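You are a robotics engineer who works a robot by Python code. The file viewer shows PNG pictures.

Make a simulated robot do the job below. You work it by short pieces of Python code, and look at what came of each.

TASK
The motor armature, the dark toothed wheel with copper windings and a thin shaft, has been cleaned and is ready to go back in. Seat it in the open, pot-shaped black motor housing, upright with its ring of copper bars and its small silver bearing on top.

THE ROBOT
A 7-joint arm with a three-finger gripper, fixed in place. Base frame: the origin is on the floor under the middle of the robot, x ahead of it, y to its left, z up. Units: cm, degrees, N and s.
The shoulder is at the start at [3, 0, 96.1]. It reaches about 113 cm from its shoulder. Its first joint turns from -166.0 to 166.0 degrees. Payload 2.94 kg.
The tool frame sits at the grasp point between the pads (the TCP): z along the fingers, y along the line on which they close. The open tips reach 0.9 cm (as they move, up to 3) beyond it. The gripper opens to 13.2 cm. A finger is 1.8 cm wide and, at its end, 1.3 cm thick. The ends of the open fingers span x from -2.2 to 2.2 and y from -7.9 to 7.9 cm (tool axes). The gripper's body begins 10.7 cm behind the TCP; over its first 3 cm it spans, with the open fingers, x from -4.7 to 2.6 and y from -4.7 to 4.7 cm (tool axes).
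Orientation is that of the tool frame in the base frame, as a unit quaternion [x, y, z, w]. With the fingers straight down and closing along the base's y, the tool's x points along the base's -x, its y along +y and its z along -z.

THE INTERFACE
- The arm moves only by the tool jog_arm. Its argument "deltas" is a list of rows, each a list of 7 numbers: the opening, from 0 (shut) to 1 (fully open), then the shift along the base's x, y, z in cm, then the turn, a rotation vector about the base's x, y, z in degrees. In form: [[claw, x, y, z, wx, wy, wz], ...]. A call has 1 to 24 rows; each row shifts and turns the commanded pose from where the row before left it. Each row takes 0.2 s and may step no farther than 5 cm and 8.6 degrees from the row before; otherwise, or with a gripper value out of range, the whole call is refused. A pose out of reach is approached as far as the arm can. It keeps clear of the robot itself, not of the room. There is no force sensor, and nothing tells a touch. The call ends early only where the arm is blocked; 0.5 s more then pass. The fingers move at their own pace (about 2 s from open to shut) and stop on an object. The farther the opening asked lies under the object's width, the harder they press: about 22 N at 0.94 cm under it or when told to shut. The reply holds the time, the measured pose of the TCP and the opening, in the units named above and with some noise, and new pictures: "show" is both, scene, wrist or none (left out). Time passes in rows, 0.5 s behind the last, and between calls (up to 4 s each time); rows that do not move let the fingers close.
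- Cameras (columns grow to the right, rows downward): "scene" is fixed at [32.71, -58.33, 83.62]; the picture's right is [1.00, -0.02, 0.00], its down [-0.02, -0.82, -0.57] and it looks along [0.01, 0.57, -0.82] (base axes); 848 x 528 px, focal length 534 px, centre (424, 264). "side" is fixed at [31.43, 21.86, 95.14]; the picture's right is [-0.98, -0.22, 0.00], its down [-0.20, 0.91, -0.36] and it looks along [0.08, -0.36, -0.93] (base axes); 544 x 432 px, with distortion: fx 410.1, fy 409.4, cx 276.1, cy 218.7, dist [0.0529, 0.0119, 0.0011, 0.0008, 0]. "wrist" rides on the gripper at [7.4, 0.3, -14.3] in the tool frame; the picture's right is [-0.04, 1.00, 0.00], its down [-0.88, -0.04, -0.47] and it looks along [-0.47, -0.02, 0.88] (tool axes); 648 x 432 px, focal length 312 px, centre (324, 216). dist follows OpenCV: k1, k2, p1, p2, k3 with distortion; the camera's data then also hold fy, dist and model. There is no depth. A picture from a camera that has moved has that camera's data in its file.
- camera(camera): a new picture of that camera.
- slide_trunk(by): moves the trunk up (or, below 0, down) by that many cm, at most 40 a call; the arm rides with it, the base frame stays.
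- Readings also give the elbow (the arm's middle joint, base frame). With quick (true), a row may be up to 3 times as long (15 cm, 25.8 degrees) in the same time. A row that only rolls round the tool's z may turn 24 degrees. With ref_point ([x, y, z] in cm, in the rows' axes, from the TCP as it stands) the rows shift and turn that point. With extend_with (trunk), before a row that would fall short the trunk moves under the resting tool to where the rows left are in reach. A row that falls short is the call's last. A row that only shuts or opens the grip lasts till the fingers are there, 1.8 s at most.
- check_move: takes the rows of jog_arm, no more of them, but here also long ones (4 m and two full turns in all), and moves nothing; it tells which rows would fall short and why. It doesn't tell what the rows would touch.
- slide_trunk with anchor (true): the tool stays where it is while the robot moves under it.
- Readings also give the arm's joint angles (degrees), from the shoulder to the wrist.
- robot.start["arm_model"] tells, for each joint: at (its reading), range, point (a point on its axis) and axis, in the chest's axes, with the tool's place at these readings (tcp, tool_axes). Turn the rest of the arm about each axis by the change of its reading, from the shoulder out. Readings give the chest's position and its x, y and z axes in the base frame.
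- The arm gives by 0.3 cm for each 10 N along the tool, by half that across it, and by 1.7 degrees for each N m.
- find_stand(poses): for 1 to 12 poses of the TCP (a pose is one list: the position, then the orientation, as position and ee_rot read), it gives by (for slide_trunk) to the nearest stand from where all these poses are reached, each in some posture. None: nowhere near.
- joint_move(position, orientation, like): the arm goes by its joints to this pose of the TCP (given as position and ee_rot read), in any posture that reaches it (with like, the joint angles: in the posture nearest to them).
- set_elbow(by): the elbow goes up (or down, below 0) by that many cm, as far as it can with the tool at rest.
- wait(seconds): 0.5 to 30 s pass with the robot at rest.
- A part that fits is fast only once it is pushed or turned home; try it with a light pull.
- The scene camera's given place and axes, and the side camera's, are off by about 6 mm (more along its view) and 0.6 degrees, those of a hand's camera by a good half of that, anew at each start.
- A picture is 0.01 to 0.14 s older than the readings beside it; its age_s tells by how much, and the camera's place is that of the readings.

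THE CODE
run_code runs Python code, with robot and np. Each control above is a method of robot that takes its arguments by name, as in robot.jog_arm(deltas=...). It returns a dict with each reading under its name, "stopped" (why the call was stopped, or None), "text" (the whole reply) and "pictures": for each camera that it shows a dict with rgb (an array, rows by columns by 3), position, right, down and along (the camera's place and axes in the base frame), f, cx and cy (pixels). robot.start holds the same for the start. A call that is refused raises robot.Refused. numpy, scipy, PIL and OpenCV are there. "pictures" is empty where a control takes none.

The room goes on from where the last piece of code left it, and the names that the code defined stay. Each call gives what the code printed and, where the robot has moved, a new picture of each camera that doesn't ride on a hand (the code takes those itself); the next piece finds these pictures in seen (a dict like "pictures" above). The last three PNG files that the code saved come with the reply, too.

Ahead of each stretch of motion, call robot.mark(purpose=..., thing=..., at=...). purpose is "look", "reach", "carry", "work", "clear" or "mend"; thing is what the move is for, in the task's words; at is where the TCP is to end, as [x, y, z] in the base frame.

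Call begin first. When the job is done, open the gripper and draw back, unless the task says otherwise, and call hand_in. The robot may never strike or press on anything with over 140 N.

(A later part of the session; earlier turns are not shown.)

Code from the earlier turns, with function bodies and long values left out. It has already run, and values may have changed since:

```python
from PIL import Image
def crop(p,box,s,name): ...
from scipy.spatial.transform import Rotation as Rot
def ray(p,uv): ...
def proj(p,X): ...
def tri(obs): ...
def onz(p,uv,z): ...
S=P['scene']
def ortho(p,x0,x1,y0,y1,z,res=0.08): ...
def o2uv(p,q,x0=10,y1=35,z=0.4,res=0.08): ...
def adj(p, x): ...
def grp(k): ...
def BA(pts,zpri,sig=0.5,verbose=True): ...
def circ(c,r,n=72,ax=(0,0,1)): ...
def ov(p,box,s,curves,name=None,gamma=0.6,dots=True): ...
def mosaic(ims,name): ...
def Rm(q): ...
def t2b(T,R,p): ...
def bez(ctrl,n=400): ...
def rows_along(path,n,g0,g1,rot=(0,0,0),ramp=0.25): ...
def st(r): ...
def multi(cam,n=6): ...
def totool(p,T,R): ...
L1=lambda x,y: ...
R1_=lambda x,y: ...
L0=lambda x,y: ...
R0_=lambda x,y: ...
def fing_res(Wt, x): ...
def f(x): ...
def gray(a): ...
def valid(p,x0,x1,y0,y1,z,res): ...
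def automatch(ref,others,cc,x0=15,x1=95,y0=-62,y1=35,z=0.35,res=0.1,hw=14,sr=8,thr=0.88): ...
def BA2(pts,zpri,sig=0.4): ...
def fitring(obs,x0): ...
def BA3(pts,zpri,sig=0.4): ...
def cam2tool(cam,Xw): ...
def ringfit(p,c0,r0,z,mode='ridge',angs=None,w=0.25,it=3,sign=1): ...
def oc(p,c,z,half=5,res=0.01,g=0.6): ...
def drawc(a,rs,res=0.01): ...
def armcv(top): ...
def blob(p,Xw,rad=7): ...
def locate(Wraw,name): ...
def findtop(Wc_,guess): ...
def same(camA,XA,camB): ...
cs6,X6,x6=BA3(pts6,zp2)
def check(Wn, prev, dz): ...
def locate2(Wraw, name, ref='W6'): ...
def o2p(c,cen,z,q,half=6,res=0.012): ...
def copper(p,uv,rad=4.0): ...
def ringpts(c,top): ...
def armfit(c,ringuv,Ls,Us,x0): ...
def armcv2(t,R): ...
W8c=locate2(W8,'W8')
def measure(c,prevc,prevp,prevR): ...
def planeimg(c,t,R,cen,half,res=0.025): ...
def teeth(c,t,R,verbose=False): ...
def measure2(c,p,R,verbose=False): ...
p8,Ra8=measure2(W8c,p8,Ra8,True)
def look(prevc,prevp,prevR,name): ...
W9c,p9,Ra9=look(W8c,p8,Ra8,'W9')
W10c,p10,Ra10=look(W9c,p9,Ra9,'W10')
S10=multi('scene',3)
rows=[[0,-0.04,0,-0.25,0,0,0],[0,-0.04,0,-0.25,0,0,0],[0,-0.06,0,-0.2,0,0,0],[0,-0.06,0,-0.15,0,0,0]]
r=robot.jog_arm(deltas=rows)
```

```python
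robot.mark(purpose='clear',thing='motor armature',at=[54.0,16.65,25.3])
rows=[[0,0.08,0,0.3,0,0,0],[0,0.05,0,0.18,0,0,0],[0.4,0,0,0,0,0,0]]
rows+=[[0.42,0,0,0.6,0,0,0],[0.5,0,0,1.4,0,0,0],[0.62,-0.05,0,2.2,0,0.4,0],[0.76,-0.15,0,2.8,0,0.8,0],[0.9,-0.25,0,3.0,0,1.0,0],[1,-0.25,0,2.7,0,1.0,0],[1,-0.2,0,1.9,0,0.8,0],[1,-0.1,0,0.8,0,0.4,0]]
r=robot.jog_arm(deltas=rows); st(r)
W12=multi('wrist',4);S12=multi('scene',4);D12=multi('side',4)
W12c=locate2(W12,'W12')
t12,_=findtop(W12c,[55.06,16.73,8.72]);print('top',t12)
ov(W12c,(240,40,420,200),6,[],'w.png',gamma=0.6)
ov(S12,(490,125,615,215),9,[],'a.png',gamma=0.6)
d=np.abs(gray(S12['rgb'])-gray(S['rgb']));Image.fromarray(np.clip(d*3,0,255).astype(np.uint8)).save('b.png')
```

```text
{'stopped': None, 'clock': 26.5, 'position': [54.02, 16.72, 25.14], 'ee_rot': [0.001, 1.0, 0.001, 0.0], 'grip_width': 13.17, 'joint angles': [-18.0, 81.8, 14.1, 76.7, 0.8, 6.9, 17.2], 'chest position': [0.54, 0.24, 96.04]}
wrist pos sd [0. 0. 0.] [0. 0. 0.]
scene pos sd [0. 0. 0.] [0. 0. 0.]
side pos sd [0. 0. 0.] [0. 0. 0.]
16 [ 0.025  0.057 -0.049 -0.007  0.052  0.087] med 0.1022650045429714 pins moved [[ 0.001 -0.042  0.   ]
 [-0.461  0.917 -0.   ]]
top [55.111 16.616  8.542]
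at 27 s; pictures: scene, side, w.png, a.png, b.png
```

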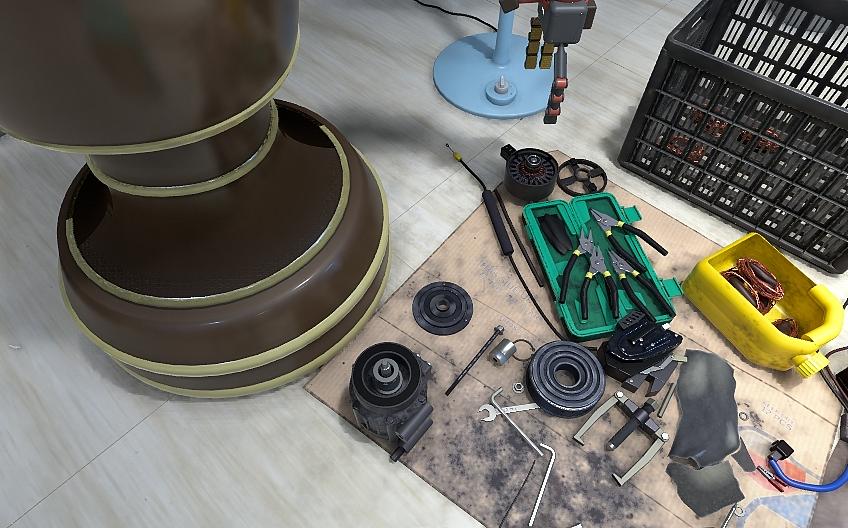

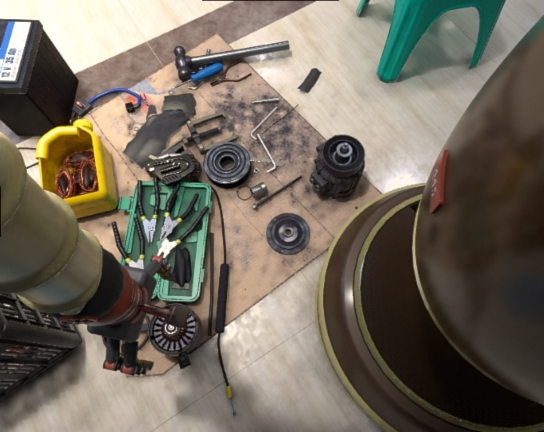

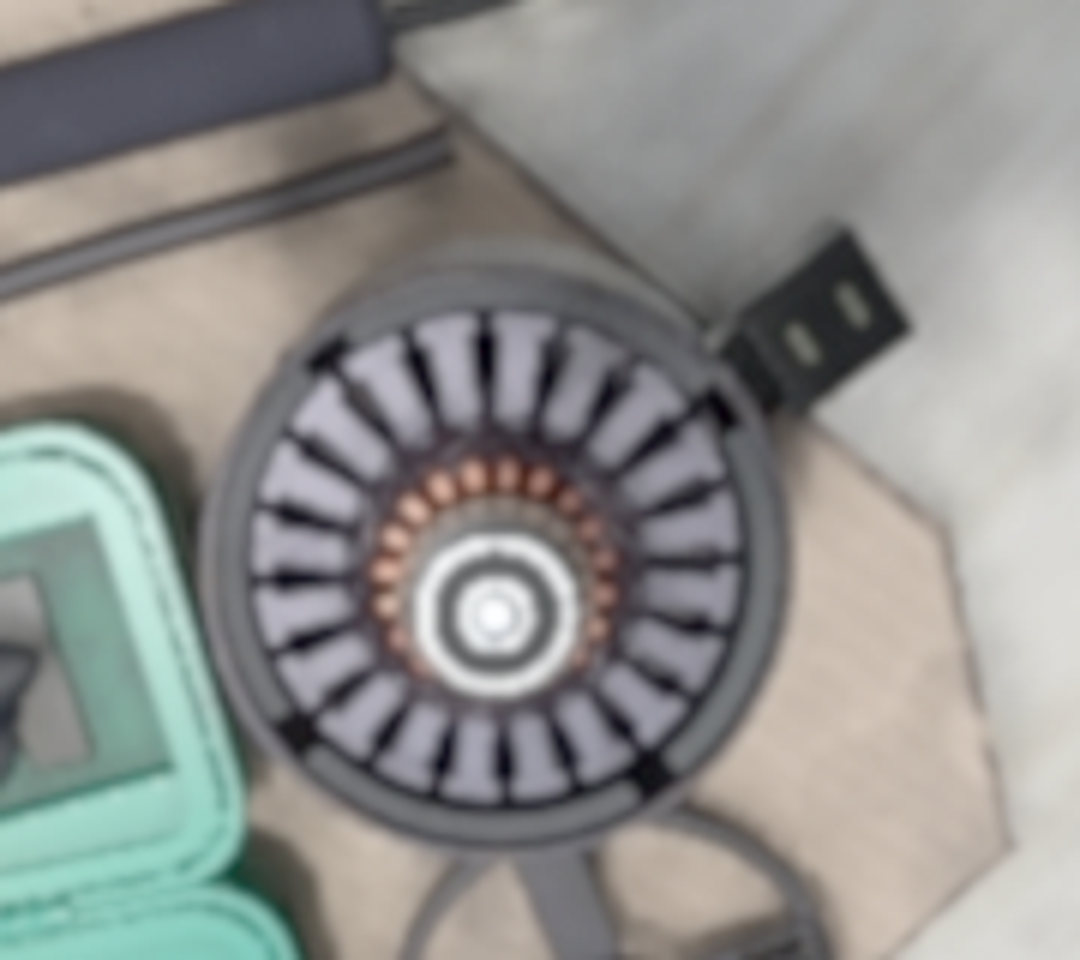

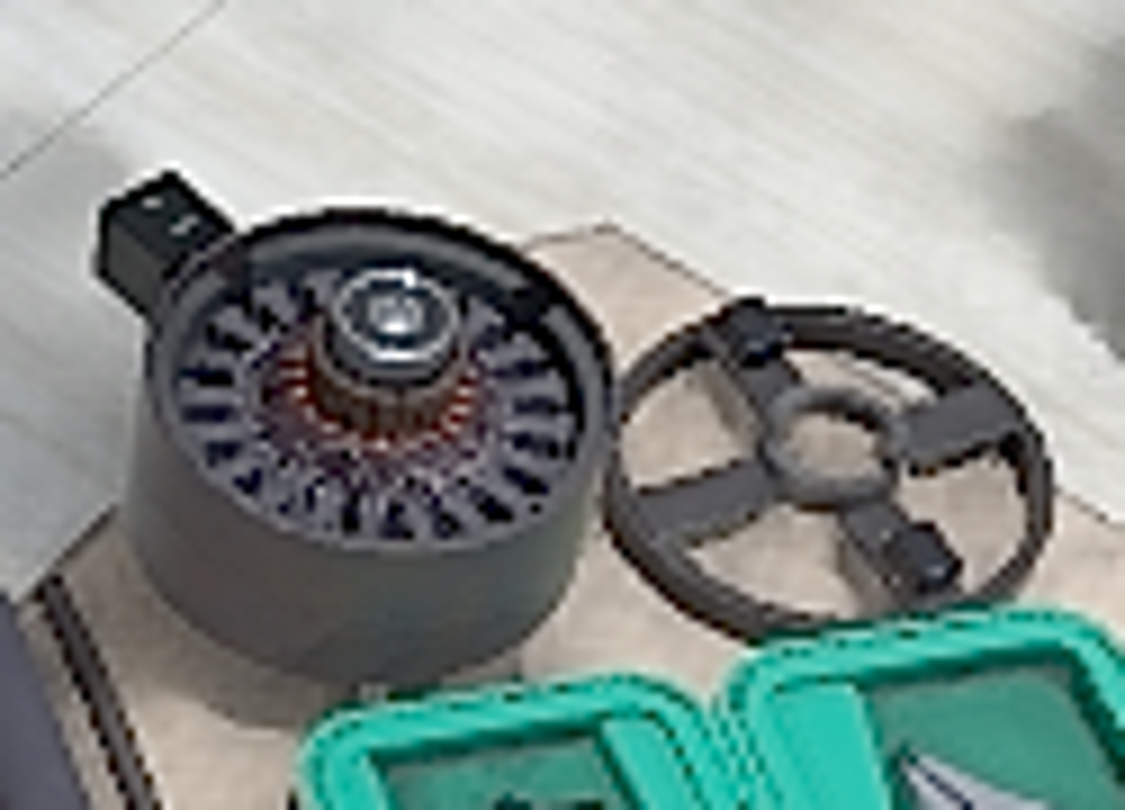

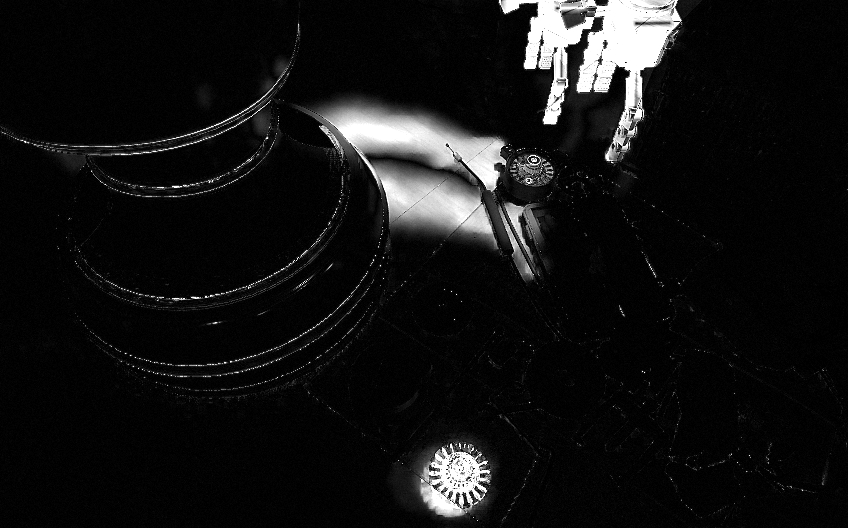

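Request:
hand_in()

```text
Handed in.
```

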